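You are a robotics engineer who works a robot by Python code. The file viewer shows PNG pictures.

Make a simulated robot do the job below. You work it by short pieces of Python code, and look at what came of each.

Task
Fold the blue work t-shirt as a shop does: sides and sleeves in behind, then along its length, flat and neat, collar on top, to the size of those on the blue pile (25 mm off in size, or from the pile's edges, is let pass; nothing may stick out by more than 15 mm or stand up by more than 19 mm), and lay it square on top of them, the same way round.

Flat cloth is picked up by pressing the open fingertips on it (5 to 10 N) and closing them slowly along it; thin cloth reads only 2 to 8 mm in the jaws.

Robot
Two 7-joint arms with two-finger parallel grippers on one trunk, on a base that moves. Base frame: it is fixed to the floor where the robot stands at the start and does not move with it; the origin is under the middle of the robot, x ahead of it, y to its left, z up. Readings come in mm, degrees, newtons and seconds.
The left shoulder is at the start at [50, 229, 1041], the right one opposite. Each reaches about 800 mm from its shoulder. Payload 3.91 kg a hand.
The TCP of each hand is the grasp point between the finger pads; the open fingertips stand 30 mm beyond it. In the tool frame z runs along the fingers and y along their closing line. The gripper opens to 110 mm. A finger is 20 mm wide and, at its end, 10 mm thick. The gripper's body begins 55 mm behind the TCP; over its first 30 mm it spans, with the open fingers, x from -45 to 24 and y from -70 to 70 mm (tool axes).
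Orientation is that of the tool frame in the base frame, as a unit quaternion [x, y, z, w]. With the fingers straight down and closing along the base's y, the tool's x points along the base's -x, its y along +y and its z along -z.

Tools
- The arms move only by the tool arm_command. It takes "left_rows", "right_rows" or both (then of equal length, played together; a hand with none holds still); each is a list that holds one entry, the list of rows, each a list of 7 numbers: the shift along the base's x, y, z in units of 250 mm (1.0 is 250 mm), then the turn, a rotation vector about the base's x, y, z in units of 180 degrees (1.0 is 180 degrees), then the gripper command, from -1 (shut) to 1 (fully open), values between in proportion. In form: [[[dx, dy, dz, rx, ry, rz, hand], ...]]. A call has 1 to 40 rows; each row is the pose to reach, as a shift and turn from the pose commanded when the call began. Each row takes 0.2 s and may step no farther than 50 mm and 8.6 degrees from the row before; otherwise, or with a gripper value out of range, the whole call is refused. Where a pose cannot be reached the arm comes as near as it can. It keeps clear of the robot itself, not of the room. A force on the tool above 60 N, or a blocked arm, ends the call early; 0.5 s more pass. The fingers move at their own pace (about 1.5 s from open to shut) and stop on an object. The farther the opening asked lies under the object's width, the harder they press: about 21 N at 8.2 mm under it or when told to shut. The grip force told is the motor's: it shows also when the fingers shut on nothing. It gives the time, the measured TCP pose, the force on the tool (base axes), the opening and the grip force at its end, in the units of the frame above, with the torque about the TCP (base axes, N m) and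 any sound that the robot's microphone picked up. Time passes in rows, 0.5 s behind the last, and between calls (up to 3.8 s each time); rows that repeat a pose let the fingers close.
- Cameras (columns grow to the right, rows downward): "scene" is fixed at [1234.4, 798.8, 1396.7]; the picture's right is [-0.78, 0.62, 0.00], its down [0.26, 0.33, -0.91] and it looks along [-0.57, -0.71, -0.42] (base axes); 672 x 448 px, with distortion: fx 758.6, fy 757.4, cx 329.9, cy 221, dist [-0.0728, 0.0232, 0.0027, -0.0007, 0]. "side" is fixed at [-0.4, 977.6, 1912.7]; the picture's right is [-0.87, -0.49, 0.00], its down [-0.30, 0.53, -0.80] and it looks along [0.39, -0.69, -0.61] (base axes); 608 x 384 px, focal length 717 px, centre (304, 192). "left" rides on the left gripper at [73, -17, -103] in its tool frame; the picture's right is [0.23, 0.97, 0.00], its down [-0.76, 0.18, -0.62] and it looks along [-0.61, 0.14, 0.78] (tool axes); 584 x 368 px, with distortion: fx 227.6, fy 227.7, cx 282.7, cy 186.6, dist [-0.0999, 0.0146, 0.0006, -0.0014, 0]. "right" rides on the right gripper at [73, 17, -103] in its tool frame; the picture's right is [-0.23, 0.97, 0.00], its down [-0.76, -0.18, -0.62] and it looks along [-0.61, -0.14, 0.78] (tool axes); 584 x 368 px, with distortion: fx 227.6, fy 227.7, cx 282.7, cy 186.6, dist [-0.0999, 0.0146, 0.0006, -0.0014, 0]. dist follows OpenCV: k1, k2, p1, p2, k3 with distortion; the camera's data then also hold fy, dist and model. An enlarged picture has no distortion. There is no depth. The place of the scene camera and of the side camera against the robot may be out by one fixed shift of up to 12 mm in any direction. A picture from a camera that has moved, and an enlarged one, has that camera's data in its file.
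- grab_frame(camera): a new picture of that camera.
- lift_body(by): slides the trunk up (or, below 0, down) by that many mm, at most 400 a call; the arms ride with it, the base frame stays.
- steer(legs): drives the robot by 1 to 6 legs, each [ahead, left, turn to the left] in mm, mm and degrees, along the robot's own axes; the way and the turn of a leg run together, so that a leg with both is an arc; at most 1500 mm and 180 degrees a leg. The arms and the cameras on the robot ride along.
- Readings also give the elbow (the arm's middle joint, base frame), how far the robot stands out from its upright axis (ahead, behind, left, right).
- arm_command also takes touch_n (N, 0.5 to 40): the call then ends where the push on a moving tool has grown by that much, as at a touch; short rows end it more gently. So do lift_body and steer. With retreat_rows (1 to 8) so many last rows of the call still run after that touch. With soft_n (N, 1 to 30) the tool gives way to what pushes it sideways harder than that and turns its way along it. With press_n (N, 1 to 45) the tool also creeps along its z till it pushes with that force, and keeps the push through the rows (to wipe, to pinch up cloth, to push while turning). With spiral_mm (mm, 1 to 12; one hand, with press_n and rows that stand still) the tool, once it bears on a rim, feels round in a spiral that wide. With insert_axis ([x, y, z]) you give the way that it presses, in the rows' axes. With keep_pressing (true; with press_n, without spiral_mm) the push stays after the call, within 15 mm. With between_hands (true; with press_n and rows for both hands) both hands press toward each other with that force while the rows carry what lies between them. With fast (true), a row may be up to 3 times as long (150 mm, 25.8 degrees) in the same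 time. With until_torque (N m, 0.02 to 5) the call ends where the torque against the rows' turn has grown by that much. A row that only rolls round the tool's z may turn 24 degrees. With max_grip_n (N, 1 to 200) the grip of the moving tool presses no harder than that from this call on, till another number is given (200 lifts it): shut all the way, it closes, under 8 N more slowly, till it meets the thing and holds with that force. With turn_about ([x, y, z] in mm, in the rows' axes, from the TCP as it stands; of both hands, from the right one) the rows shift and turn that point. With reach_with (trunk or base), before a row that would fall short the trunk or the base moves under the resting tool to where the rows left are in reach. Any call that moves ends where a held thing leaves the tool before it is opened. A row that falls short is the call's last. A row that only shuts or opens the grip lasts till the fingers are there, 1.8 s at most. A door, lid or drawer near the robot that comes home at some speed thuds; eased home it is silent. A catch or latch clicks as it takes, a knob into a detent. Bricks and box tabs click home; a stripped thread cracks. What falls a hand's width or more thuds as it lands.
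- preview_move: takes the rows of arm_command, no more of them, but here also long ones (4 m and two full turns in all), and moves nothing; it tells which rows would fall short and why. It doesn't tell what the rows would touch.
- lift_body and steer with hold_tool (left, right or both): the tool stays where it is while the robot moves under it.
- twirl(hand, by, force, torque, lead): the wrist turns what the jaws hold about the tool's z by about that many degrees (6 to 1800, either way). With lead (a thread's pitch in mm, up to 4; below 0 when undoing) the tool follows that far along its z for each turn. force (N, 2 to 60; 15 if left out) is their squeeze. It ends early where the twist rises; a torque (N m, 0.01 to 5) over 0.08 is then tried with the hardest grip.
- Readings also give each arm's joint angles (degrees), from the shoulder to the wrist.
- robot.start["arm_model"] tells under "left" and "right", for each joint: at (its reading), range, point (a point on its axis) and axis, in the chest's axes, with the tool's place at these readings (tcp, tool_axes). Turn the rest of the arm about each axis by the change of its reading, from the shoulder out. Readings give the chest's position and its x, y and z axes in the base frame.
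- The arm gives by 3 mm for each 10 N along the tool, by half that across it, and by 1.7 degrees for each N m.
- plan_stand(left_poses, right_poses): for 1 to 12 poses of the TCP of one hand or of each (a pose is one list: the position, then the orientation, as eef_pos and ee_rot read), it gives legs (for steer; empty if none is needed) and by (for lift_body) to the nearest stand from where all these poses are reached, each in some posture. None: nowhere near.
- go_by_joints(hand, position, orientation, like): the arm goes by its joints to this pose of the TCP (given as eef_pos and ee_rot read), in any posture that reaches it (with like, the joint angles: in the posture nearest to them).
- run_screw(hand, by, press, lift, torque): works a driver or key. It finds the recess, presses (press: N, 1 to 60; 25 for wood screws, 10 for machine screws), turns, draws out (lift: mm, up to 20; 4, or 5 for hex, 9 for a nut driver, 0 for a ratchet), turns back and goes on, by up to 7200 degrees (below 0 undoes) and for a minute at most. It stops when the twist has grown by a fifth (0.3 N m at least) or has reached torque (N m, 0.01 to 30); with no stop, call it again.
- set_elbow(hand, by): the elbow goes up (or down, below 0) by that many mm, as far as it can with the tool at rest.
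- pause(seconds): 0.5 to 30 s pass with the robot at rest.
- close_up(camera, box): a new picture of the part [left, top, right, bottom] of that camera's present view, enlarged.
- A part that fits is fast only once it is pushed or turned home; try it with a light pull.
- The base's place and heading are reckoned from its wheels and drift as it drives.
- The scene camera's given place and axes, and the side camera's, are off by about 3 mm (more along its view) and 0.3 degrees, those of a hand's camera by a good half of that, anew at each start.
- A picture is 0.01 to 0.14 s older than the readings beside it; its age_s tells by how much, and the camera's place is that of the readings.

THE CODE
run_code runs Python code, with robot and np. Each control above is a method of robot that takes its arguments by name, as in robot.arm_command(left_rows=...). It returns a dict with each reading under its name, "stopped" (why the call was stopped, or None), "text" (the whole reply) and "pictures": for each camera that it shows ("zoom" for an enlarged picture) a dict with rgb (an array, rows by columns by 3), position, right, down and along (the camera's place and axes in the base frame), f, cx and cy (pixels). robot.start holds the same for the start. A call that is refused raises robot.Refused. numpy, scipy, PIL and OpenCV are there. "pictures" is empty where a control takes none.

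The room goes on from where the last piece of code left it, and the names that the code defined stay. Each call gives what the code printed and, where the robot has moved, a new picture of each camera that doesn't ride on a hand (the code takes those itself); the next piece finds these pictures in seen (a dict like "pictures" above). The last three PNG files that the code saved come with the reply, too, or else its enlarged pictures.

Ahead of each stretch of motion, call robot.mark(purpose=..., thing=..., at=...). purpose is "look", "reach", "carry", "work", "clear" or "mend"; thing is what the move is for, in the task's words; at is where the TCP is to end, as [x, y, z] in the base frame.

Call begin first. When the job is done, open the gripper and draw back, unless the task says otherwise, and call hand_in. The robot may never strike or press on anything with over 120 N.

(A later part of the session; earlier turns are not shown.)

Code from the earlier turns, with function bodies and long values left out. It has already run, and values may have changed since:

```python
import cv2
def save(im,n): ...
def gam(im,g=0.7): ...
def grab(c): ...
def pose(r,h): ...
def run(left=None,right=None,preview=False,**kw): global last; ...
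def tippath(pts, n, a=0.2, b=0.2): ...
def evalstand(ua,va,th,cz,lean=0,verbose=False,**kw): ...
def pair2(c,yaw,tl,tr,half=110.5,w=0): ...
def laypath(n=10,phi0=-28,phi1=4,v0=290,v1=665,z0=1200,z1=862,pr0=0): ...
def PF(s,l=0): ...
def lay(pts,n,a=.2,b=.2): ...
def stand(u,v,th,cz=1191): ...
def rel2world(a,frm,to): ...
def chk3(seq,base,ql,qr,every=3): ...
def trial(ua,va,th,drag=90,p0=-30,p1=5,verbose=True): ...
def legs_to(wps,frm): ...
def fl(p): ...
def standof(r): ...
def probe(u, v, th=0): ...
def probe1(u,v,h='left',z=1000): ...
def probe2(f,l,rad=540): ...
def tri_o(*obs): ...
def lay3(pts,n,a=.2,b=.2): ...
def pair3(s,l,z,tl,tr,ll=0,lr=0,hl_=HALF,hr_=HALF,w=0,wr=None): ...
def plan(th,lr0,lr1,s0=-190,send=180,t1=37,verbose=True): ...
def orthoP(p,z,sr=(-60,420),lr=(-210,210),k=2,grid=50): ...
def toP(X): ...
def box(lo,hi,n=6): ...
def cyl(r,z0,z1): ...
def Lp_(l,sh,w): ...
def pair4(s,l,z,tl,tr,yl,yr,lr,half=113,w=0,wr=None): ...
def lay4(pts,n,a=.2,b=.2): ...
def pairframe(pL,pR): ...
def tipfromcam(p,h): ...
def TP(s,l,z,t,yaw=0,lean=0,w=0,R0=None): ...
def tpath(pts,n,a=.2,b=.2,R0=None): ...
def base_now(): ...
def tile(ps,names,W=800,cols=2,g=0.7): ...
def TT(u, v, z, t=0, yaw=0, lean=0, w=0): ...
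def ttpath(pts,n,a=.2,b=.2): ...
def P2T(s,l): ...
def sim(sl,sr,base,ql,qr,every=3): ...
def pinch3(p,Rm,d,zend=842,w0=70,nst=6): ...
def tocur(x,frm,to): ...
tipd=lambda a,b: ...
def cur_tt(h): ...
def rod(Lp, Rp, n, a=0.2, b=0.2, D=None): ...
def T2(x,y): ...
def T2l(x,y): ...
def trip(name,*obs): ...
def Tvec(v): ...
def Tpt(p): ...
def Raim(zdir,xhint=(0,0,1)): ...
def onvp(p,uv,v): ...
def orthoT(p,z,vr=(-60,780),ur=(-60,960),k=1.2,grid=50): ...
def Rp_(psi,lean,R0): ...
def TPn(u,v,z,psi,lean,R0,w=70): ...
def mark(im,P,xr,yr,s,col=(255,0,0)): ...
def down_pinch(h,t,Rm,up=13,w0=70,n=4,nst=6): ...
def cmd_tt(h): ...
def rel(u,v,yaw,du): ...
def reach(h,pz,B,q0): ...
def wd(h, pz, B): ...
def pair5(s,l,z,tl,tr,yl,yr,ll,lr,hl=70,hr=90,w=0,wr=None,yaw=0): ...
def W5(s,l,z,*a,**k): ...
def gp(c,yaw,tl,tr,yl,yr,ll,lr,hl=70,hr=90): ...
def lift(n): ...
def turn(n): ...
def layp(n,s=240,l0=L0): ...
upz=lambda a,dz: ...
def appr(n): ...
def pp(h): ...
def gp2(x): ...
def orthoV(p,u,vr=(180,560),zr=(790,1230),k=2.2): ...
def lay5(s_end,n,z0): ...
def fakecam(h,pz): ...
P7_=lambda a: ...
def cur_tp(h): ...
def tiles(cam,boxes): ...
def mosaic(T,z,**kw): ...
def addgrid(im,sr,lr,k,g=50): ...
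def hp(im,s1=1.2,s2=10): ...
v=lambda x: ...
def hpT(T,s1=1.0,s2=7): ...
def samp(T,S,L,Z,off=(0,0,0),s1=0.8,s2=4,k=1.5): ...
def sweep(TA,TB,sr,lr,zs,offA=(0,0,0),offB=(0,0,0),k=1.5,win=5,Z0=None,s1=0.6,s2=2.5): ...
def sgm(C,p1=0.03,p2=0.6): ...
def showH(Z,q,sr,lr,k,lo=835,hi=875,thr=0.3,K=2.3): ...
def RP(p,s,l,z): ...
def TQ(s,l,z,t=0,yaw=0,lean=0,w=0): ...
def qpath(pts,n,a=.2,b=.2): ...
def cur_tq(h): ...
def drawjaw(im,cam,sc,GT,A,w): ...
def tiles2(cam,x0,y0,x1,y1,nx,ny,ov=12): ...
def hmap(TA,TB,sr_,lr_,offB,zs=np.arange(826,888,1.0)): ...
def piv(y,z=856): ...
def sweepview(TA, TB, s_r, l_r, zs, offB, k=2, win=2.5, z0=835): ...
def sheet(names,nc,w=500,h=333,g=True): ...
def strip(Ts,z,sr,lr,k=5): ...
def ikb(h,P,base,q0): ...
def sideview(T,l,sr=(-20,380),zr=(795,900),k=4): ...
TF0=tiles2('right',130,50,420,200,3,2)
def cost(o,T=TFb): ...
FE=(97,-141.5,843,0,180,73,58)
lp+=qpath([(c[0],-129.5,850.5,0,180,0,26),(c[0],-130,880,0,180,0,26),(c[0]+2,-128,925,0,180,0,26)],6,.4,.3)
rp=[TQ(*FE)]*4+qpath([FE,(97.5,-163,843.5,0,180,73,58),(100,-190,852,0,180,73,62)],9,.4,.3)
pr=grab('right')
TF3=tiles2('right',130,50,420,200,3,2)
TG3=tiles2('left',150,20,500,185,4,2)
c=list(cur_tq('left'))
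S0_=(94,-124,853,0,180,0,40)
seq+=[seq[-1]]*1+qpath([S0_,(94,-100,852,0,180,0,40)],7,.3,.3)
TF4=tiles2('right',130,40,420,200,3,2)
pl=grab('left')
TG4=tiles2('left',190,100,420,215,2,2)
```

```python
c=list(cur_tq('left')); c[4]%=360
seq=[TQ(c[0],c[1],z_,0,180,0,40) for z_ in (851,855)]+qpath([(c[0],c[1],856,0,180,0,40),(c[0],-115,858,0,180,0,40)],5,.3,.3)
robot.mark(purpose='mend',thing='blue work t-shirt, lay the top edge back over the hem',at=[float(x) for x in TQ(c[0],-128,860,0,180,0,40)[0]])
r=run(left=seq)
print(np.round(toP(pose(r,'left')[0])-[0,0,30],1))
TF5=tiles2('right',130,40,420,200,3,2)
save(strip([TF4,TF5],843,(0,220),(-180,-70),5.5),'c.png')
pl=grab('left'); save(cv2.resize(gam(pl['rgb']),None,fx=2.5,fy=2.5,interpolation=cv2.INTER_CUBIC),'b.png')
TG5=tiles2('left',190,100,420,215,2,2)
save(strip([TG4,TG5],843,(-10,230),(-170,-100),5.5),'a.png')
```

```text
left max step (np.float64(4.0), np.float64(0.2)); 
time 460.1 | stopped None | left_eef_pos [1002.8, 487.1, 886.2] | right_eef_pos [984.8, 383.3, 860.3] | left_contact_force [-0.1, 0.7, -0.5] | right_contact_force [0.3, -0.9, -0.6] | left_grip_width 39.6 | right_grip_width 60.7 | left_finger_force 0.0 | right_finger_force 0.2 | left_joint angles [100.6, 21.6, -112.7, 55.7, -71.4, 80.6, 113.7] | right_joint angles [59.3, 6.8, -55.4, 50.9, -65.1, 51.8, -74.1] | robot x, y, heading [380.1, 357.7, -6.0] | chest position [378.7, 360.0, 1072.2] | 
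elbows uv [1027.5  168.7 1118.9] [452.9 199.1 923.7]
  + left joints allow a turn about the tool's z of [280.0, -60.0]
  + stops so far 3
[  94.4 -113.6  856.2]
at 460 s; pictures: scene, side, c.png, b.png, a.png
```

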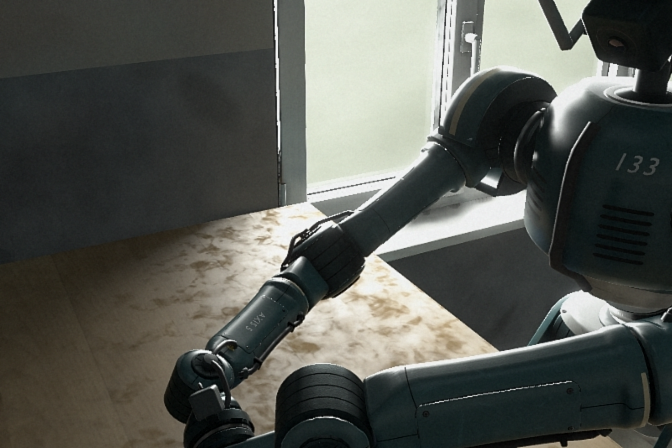

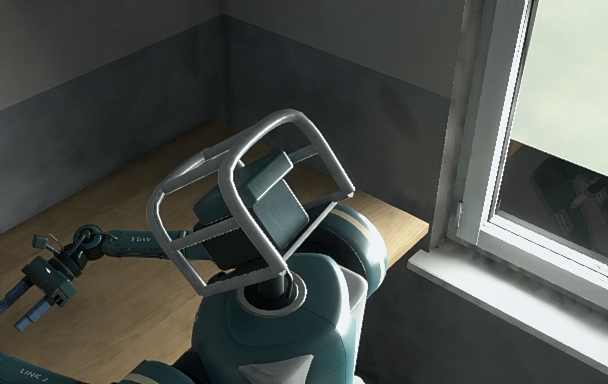

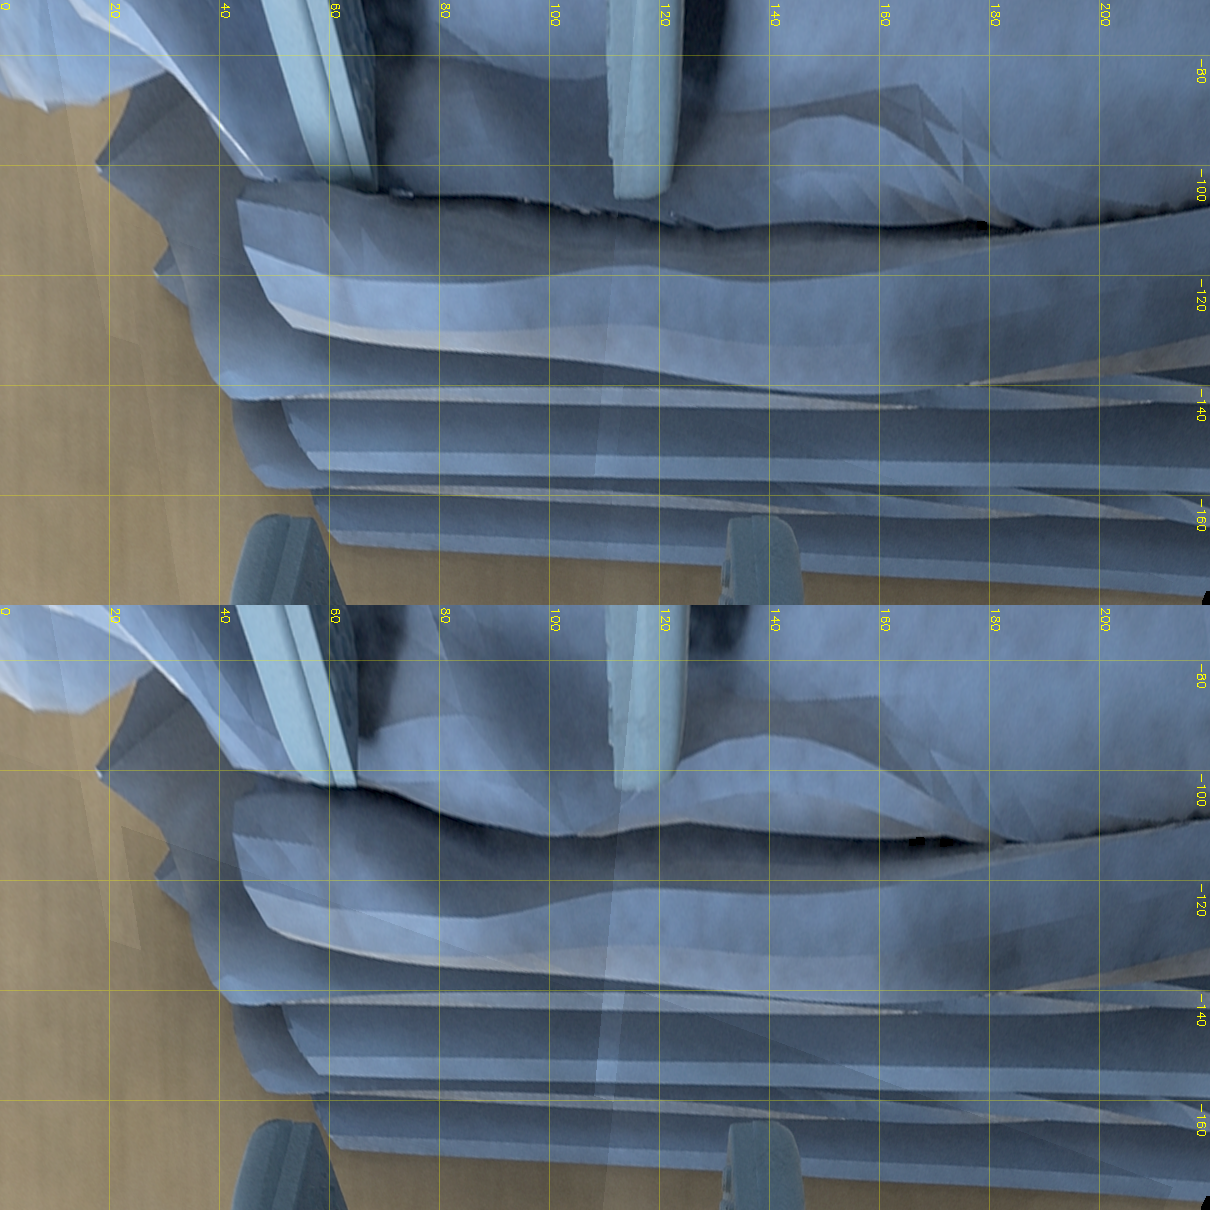

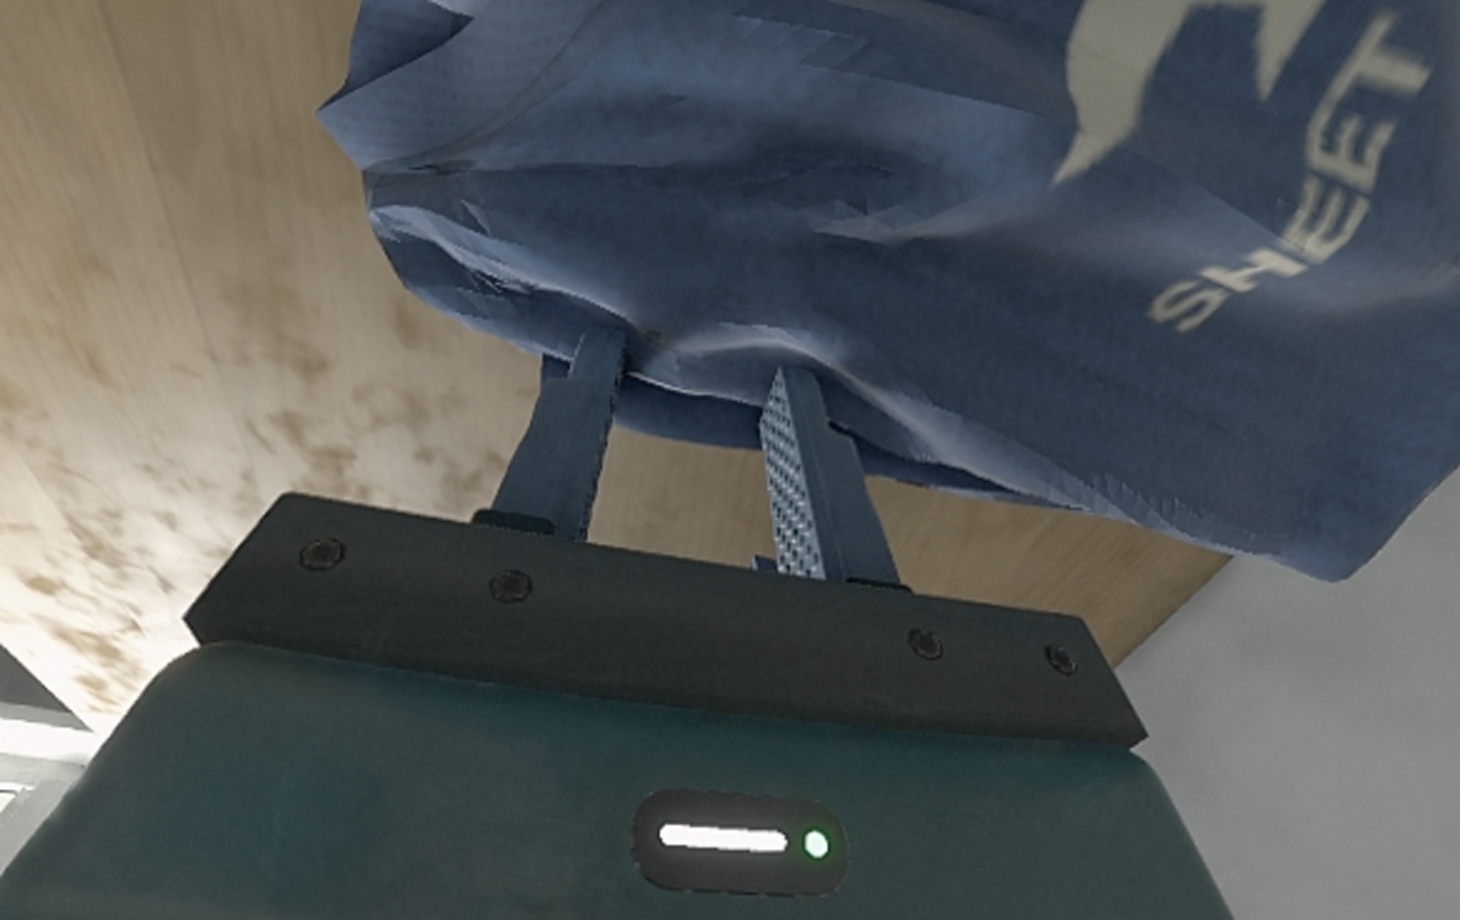

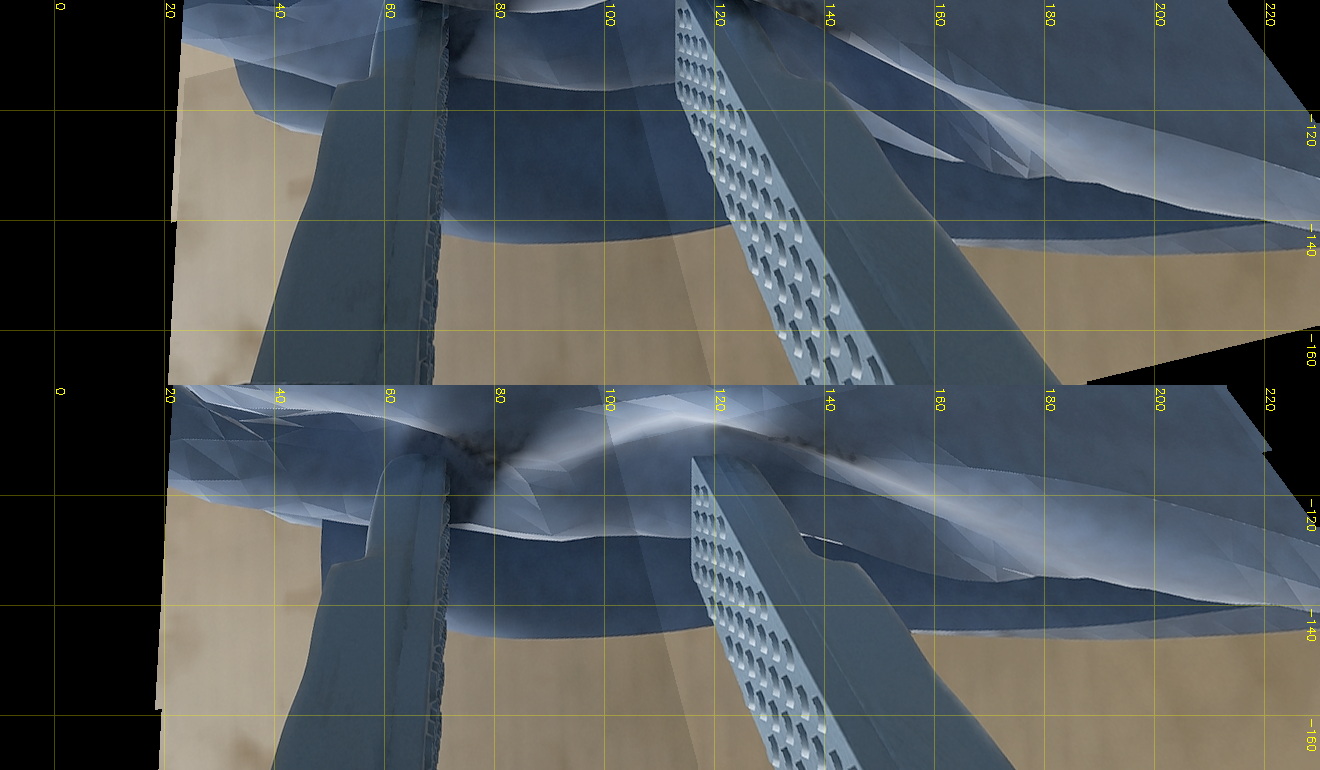

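```python
c=list(cur_tq('left')); c[4]%=360
UPL=(96,-112,915,0,180,0,40)
robot.mark(purpose='mend',thing='blue work t-shirt, right shoulder',at=[float(x) for x in TQ(*UPL)[0]])
r=run(left=qpath([c,UPL],4,.3,.3))
TF6=tiles2('right',130,20,420,200,3,3)
pl=grab('left'); save(cv2.resize(gam(pl['rgb']),None,fx=2.5,fy=2.5,interpolation=cv2.INTER_CUBIC),'b.png')
pr=grab('right'); save(cv2.resize(gam(pr['rgb']),None,fx=2.5,fy=2.5,interpolation=cv2.INTER_CUBIC),'c.png')
TG6=tiles2('left',130,10,500,205,4,3)
print(toP(TG6[0]['position']))
save(strip([TG6,TF6],843,(-10,230),(-170,-40),5.5),'a.png')
```

```text
left max step (np.float64(20.2), 0); 
time 461.3 | stopped None | left_eef_pos [1004.9, 489.5, 944.2] | right_eef_pos [984.8, 383.4, 860.3] | left_contact_force [-0.1, 0.4, -0.5] | right_contact_force [0.3, -0.9, -0.6] | left_grip_width 39.6 | right_grip_width 60.7 | left_finger_force 0.1 | right_finger_force 0.1 | left_joint angles [105.3, 21.0, -110.8, 53.2, -69.8, 86.8, 112.1] | right_joint angles [59.3, 6.8, -55.4, 50.9, -65.1, 51.8, -74.1] | robot x, y, heading [380.1, 357.7, -6.0] | chest position [378.7, 360.0, 1072.2] | 
elbows uv [1023.8  165.4 1144.1] [452.9 199.1 923.7]
  + left joints allow a turn about the tool's z of [280.0, -60.0]
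  + stops so far 3
[  78.7  -39.  1047.3]
at 461 s; pictures: scene, side, b.png, c.png, a.png
```

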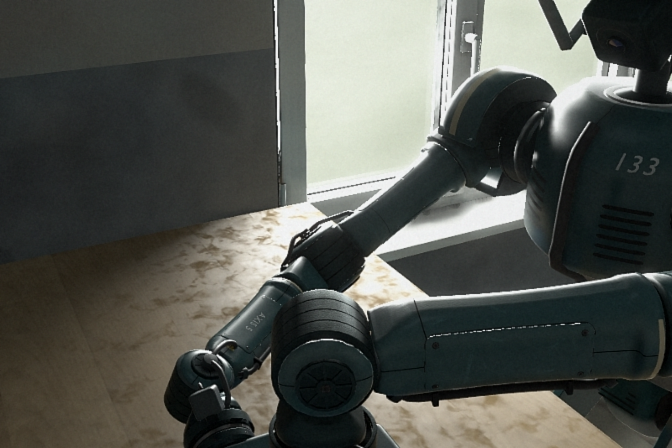

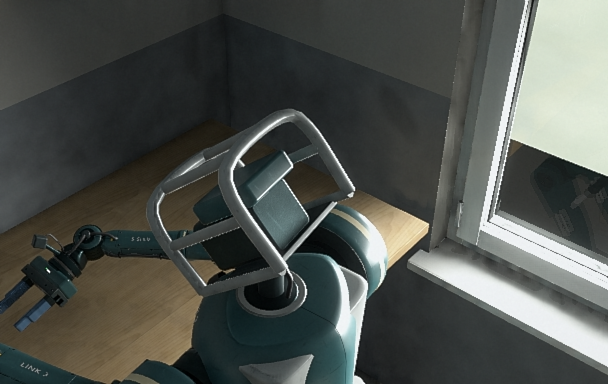

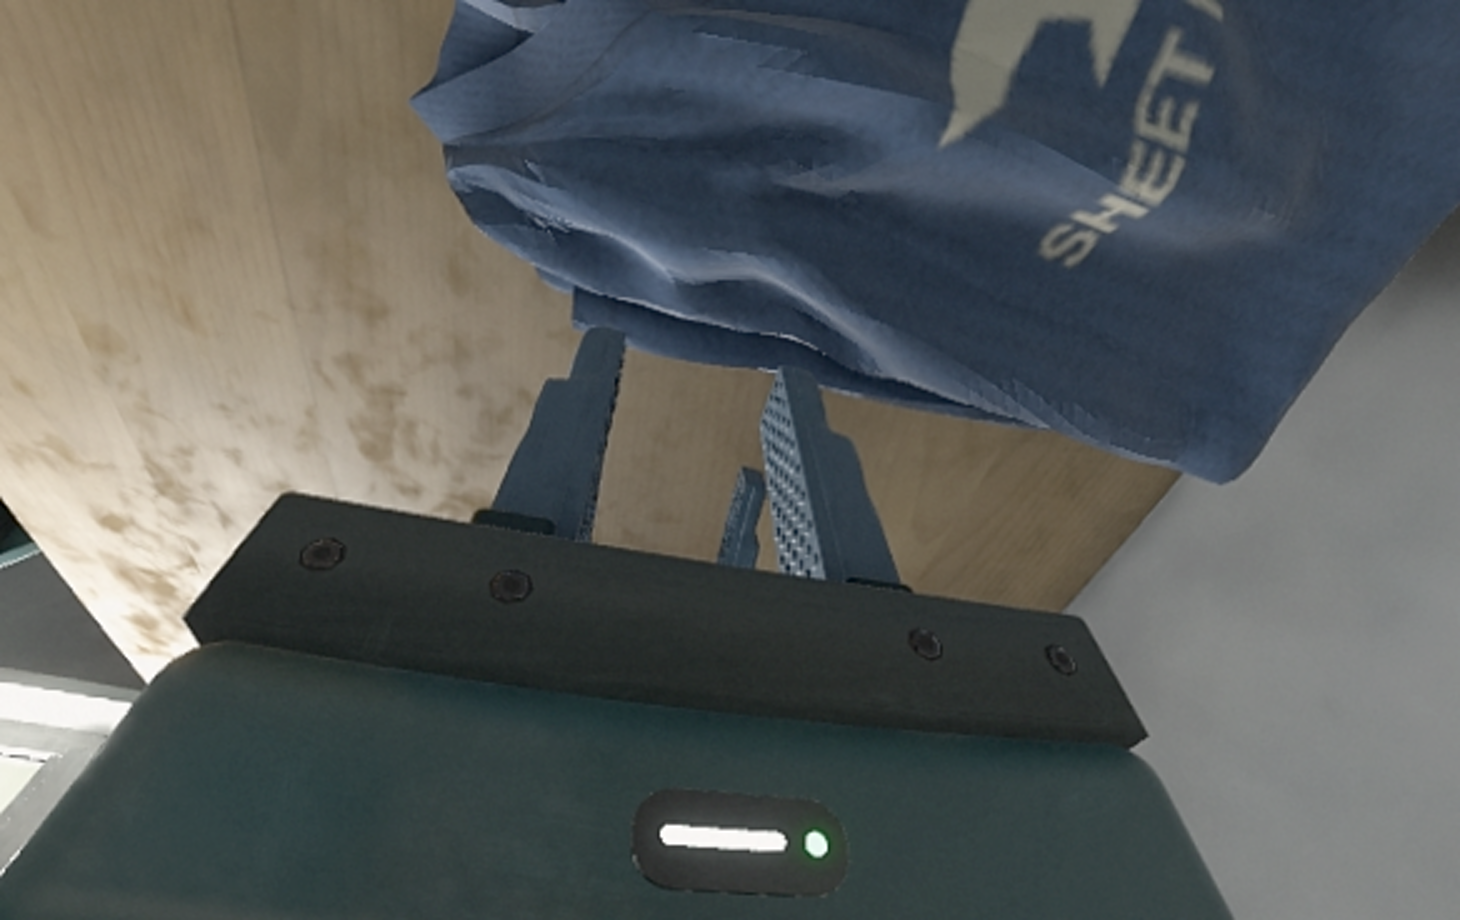

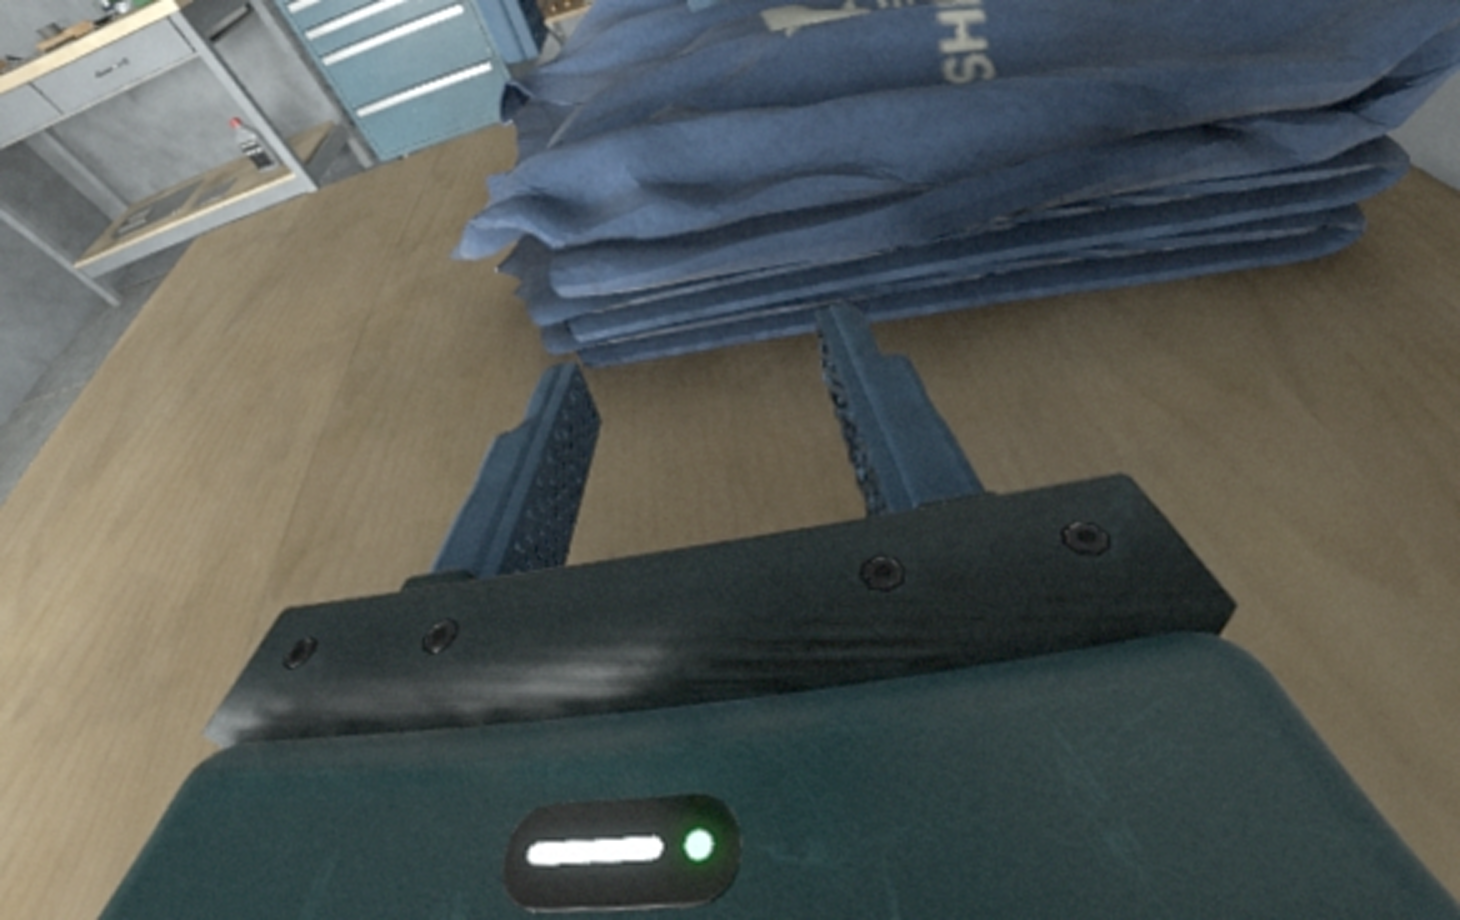

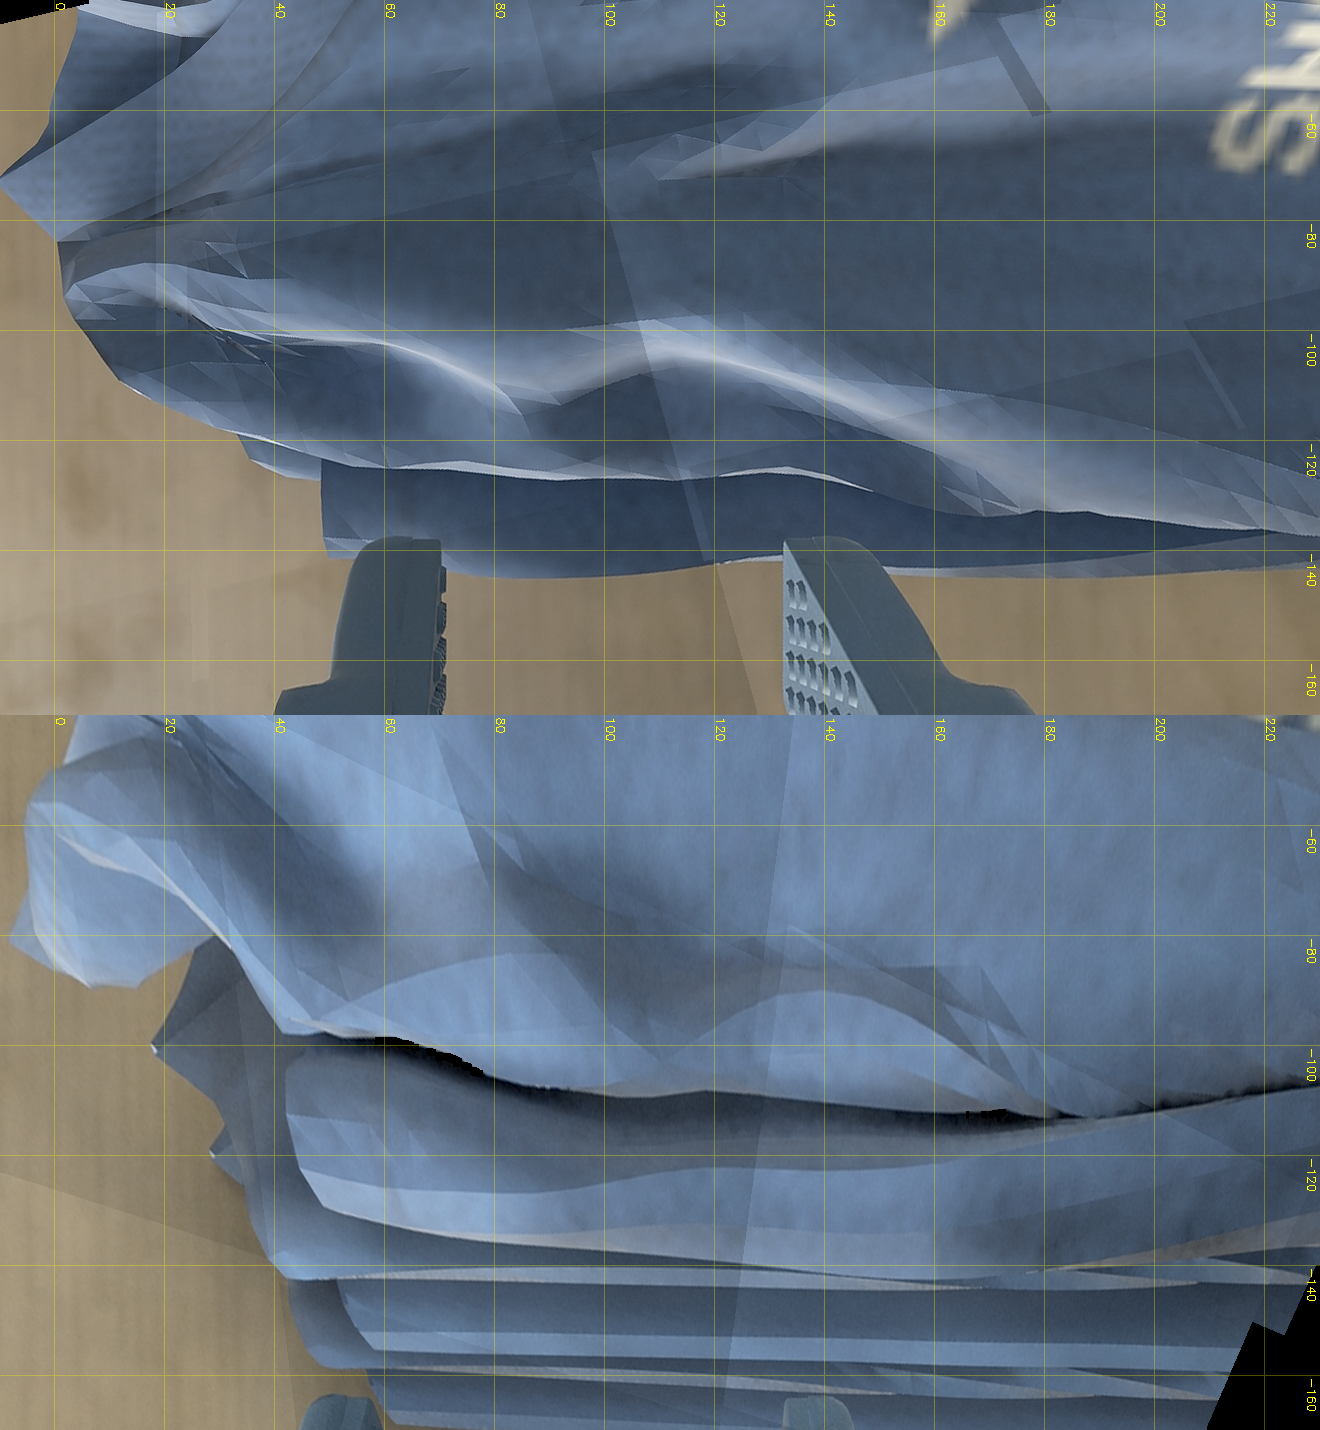

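```python
c=list(cur_tq('left')); c[4]%=360
A0=(94,-97,858,0,180,0,56); A1_=(94,-120,860,0,180,0,56)
seq=qpath([c,(94,-97,885,0,180,0,56),A0],5,.2,.4)+qpath([A0,A1_],6,.3,.3)
robot.mark(purpose='mend',thing='blue work t-shirt, lay the top edge back over the hem',at=[float(x) for x in TQ(*A1_)[0]])
r=run(left=seq)
print(np.round(toP(pose(r,'left')[0])-[0,0,30],1))
TF7=tiles2('right',130,20,420,200,3,3)
pl=grab('left'); save(cv2.resize(gam(pl['rgb']),None,fx=2.5,fy=2.5,interpolation=cv2.INTER_CUBIC),'b.png')
TG7=tiles2('left',130,10,500,215,4,3)
print(toP(TG7[0]['position']))
save(strip([TG7,TF7],843,(-10,230),(-170,-40),5.5),'a.png')
```

```text
left max step (np.float64(17.6), 0); 
time 463.9 | stopped None | left_eef_pos [1001.5, 482.7, 888.0] | right_eef_pos [984.8, 383.4, 860.3] | left_contact_force [-0.3, 0.6, -0.1] | right_contact_force [0.4, -0.9, -0.6] | left_grip_width 55.9 | right_grip_width 60.7 | left_finger_force 0.0 | right_finger_force 0.1 | left_joint angles [100.5, 21.3, -111.8, 55.8, -72.0, 81.0, 114.3] | right_joint angles [59.3, 6.8, -55.4, 50.9, -65.1, 51.8, -74.1] | robot x, y, heading [380.1, 357.7, -6.0] | chest position [378.7, 360.0, 1072.2] | 
elbows uv [1025.6  170.1 1119.1] [452.9 199.1 923.7]
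  + left joints allow a turn about the tool's z of [280.0, -60.0]
  + stops so far 3
[  94.1 -118.2  858. ]
[ 76.9 -46.5 991.5]
at 464 s; pictures: scene, side, b.png, a.png
```

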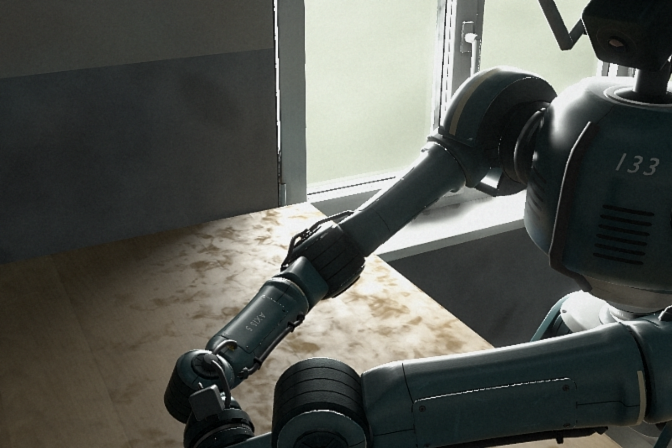

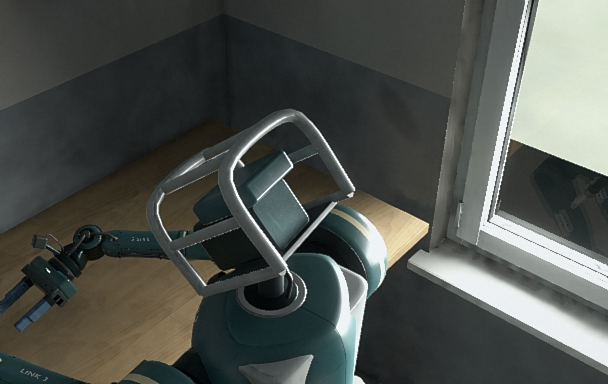

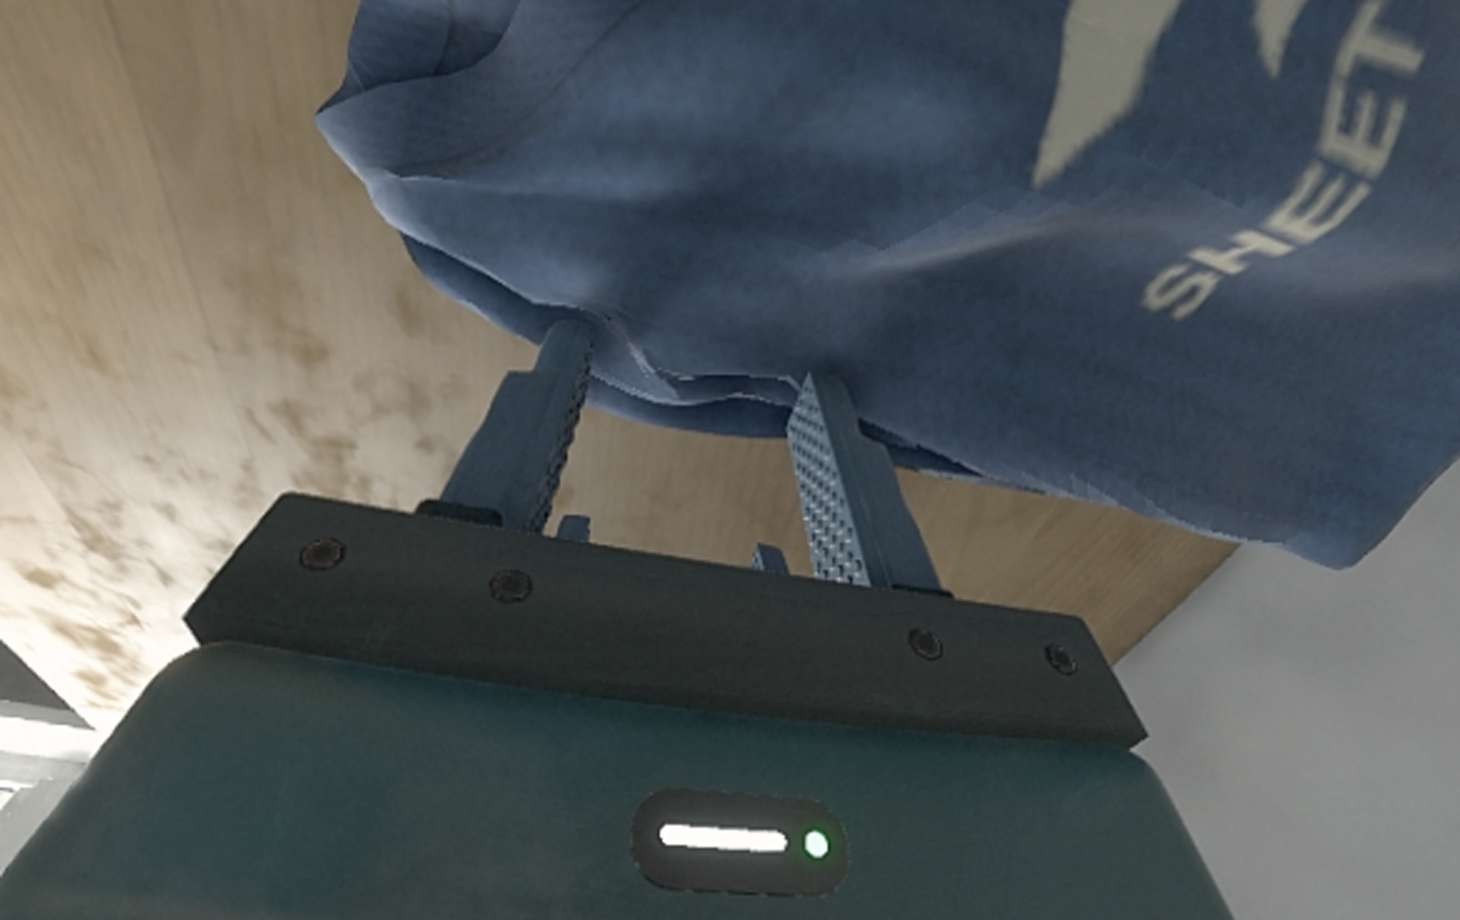

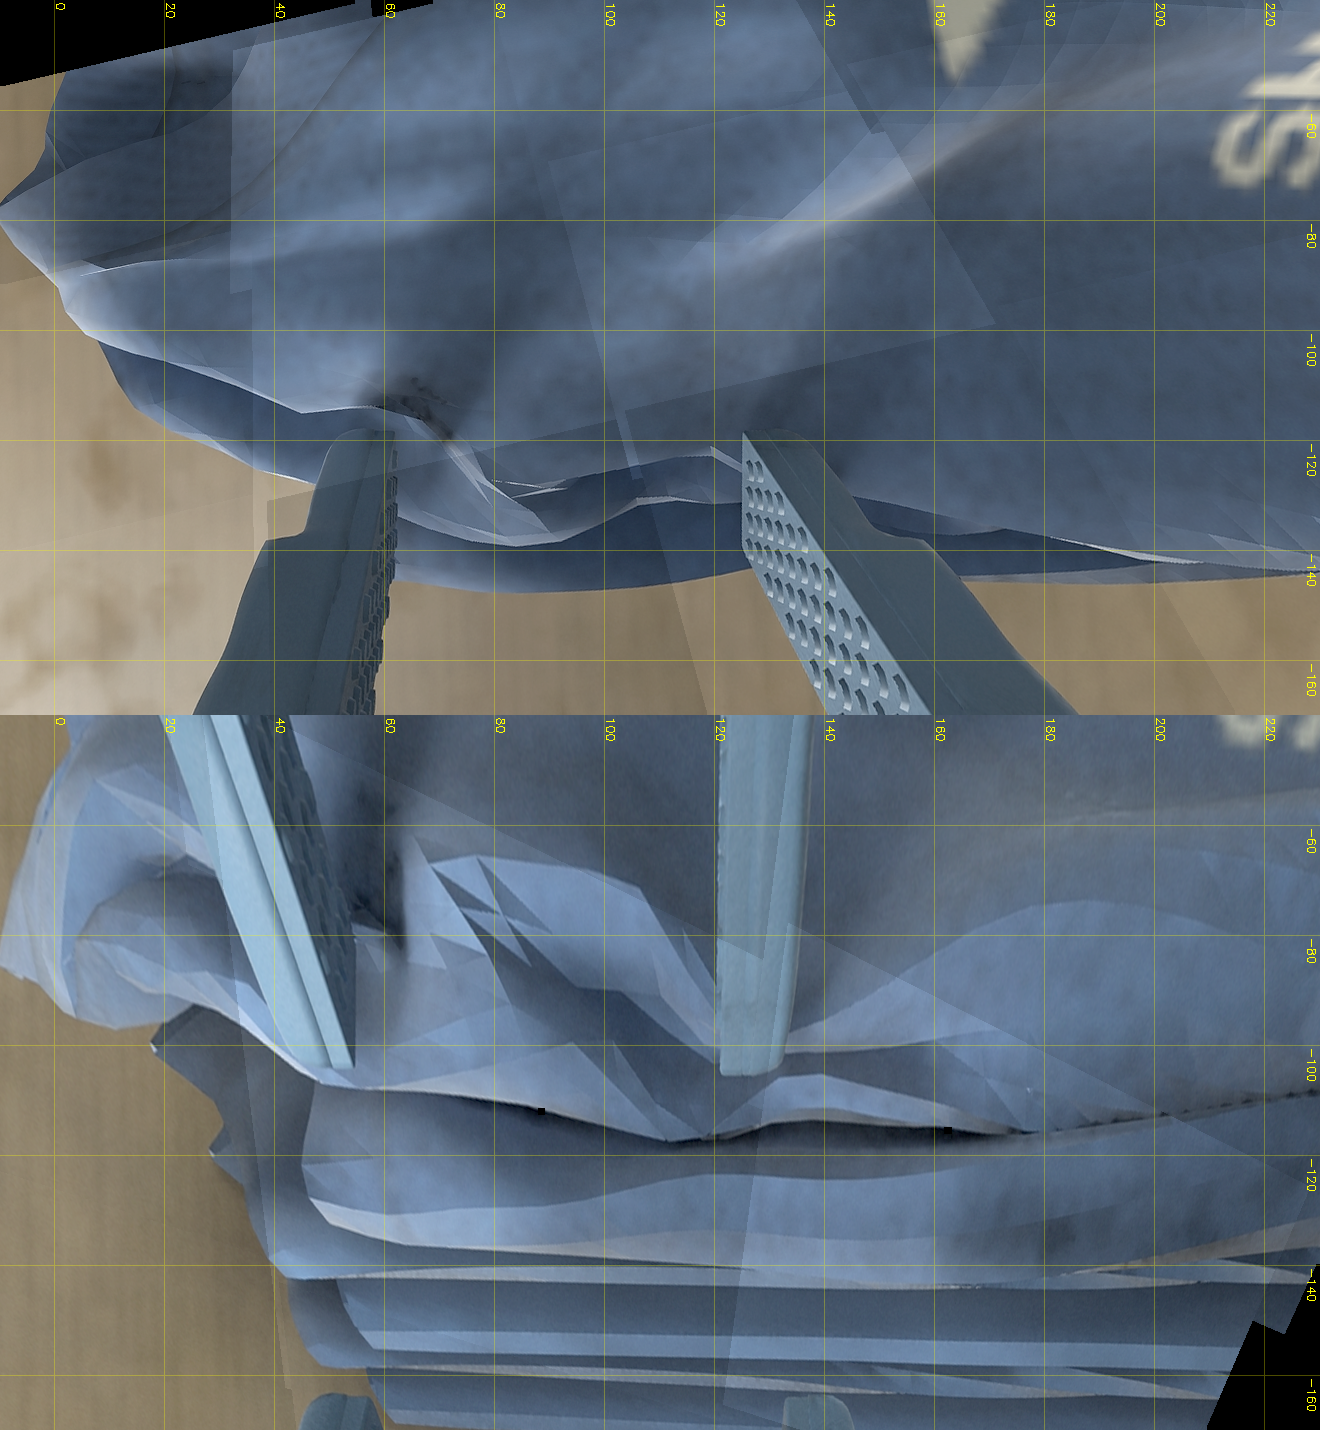

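```python
c=list(cur_tq('left')); c[4]%=360
PU=(88,-112,915,0,90,0,44)
path=tippath([c,(c[0],c[1]+2,885,0,180,0,56),PU],13)
path[:,4]=180-90*np.clip((np.arange(1,14)-2)/11,0,1)
seq=[TQ(*x) for x in path]
robot.mark(purpose='mend',thing='blue work t-shirt, right edge of the top half',at=[float(x) for x in TQ(*PU)[0]])
r=run(left=seq)
TF8=tiles2('right',130,10,420,200,3,3)
pl=grab('left'); save(cv2.resize(gam(pl['rgb']),None,fx=2.5,fy=2.5,interpolation=cv2.INTER_CUBIC),'b.png')
pr=grab('right'); save(cv2.resize(gam(pr['rgb']),None,fx=2.5,fy=2.5,interpolation=cv2.INTER_CUBIC),'c.png')
TG8=tiles2('left',90,2,400,215,4,3)
print(toP(TG8[0]['position']))
save(strip([TG8,TF8],855,(-10,230),(-170,-40),5.5),'a.png')
```

```text
left max step (np.float64(5.4), np.float64(8.2)); 
time 467.0 | stopped None | left_eef_pos [997.9, 491.8, 943.5] | right_eef_pos [984.8, 383.4, 860.3] | left_contact_force [-0.2, 0.3, -0.1] | right_contact_force [0.3, -0.9, -0.7] | left_grip_width 44.9 | right_grip_width 60.7 | left_finger_force 0.0 | right_finger_force 0.1 | left_joint angles [103.6, 23.6, -105.6, 56.6, -73.9, 88.5, 24.2] | right_joint angles [59.3, 6.8, -55.4, 51.0, -65.2, 51.8, -74.0] | robot x, y, heading [380.1, 357.7, -6.0] | chest position [378.6, 360.2, 1071.3] | 
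elbows uv [1036.3  162.1 1135. ] [452.9 199.1 923.1]
  + left joints allow a turn about the tool's z of [190.0, -150.0]
  + stops so far 3
[ 160.9  -93.  1046.6]
at 467 s; pictures: scene, side, b.png, c.png, a.png
```

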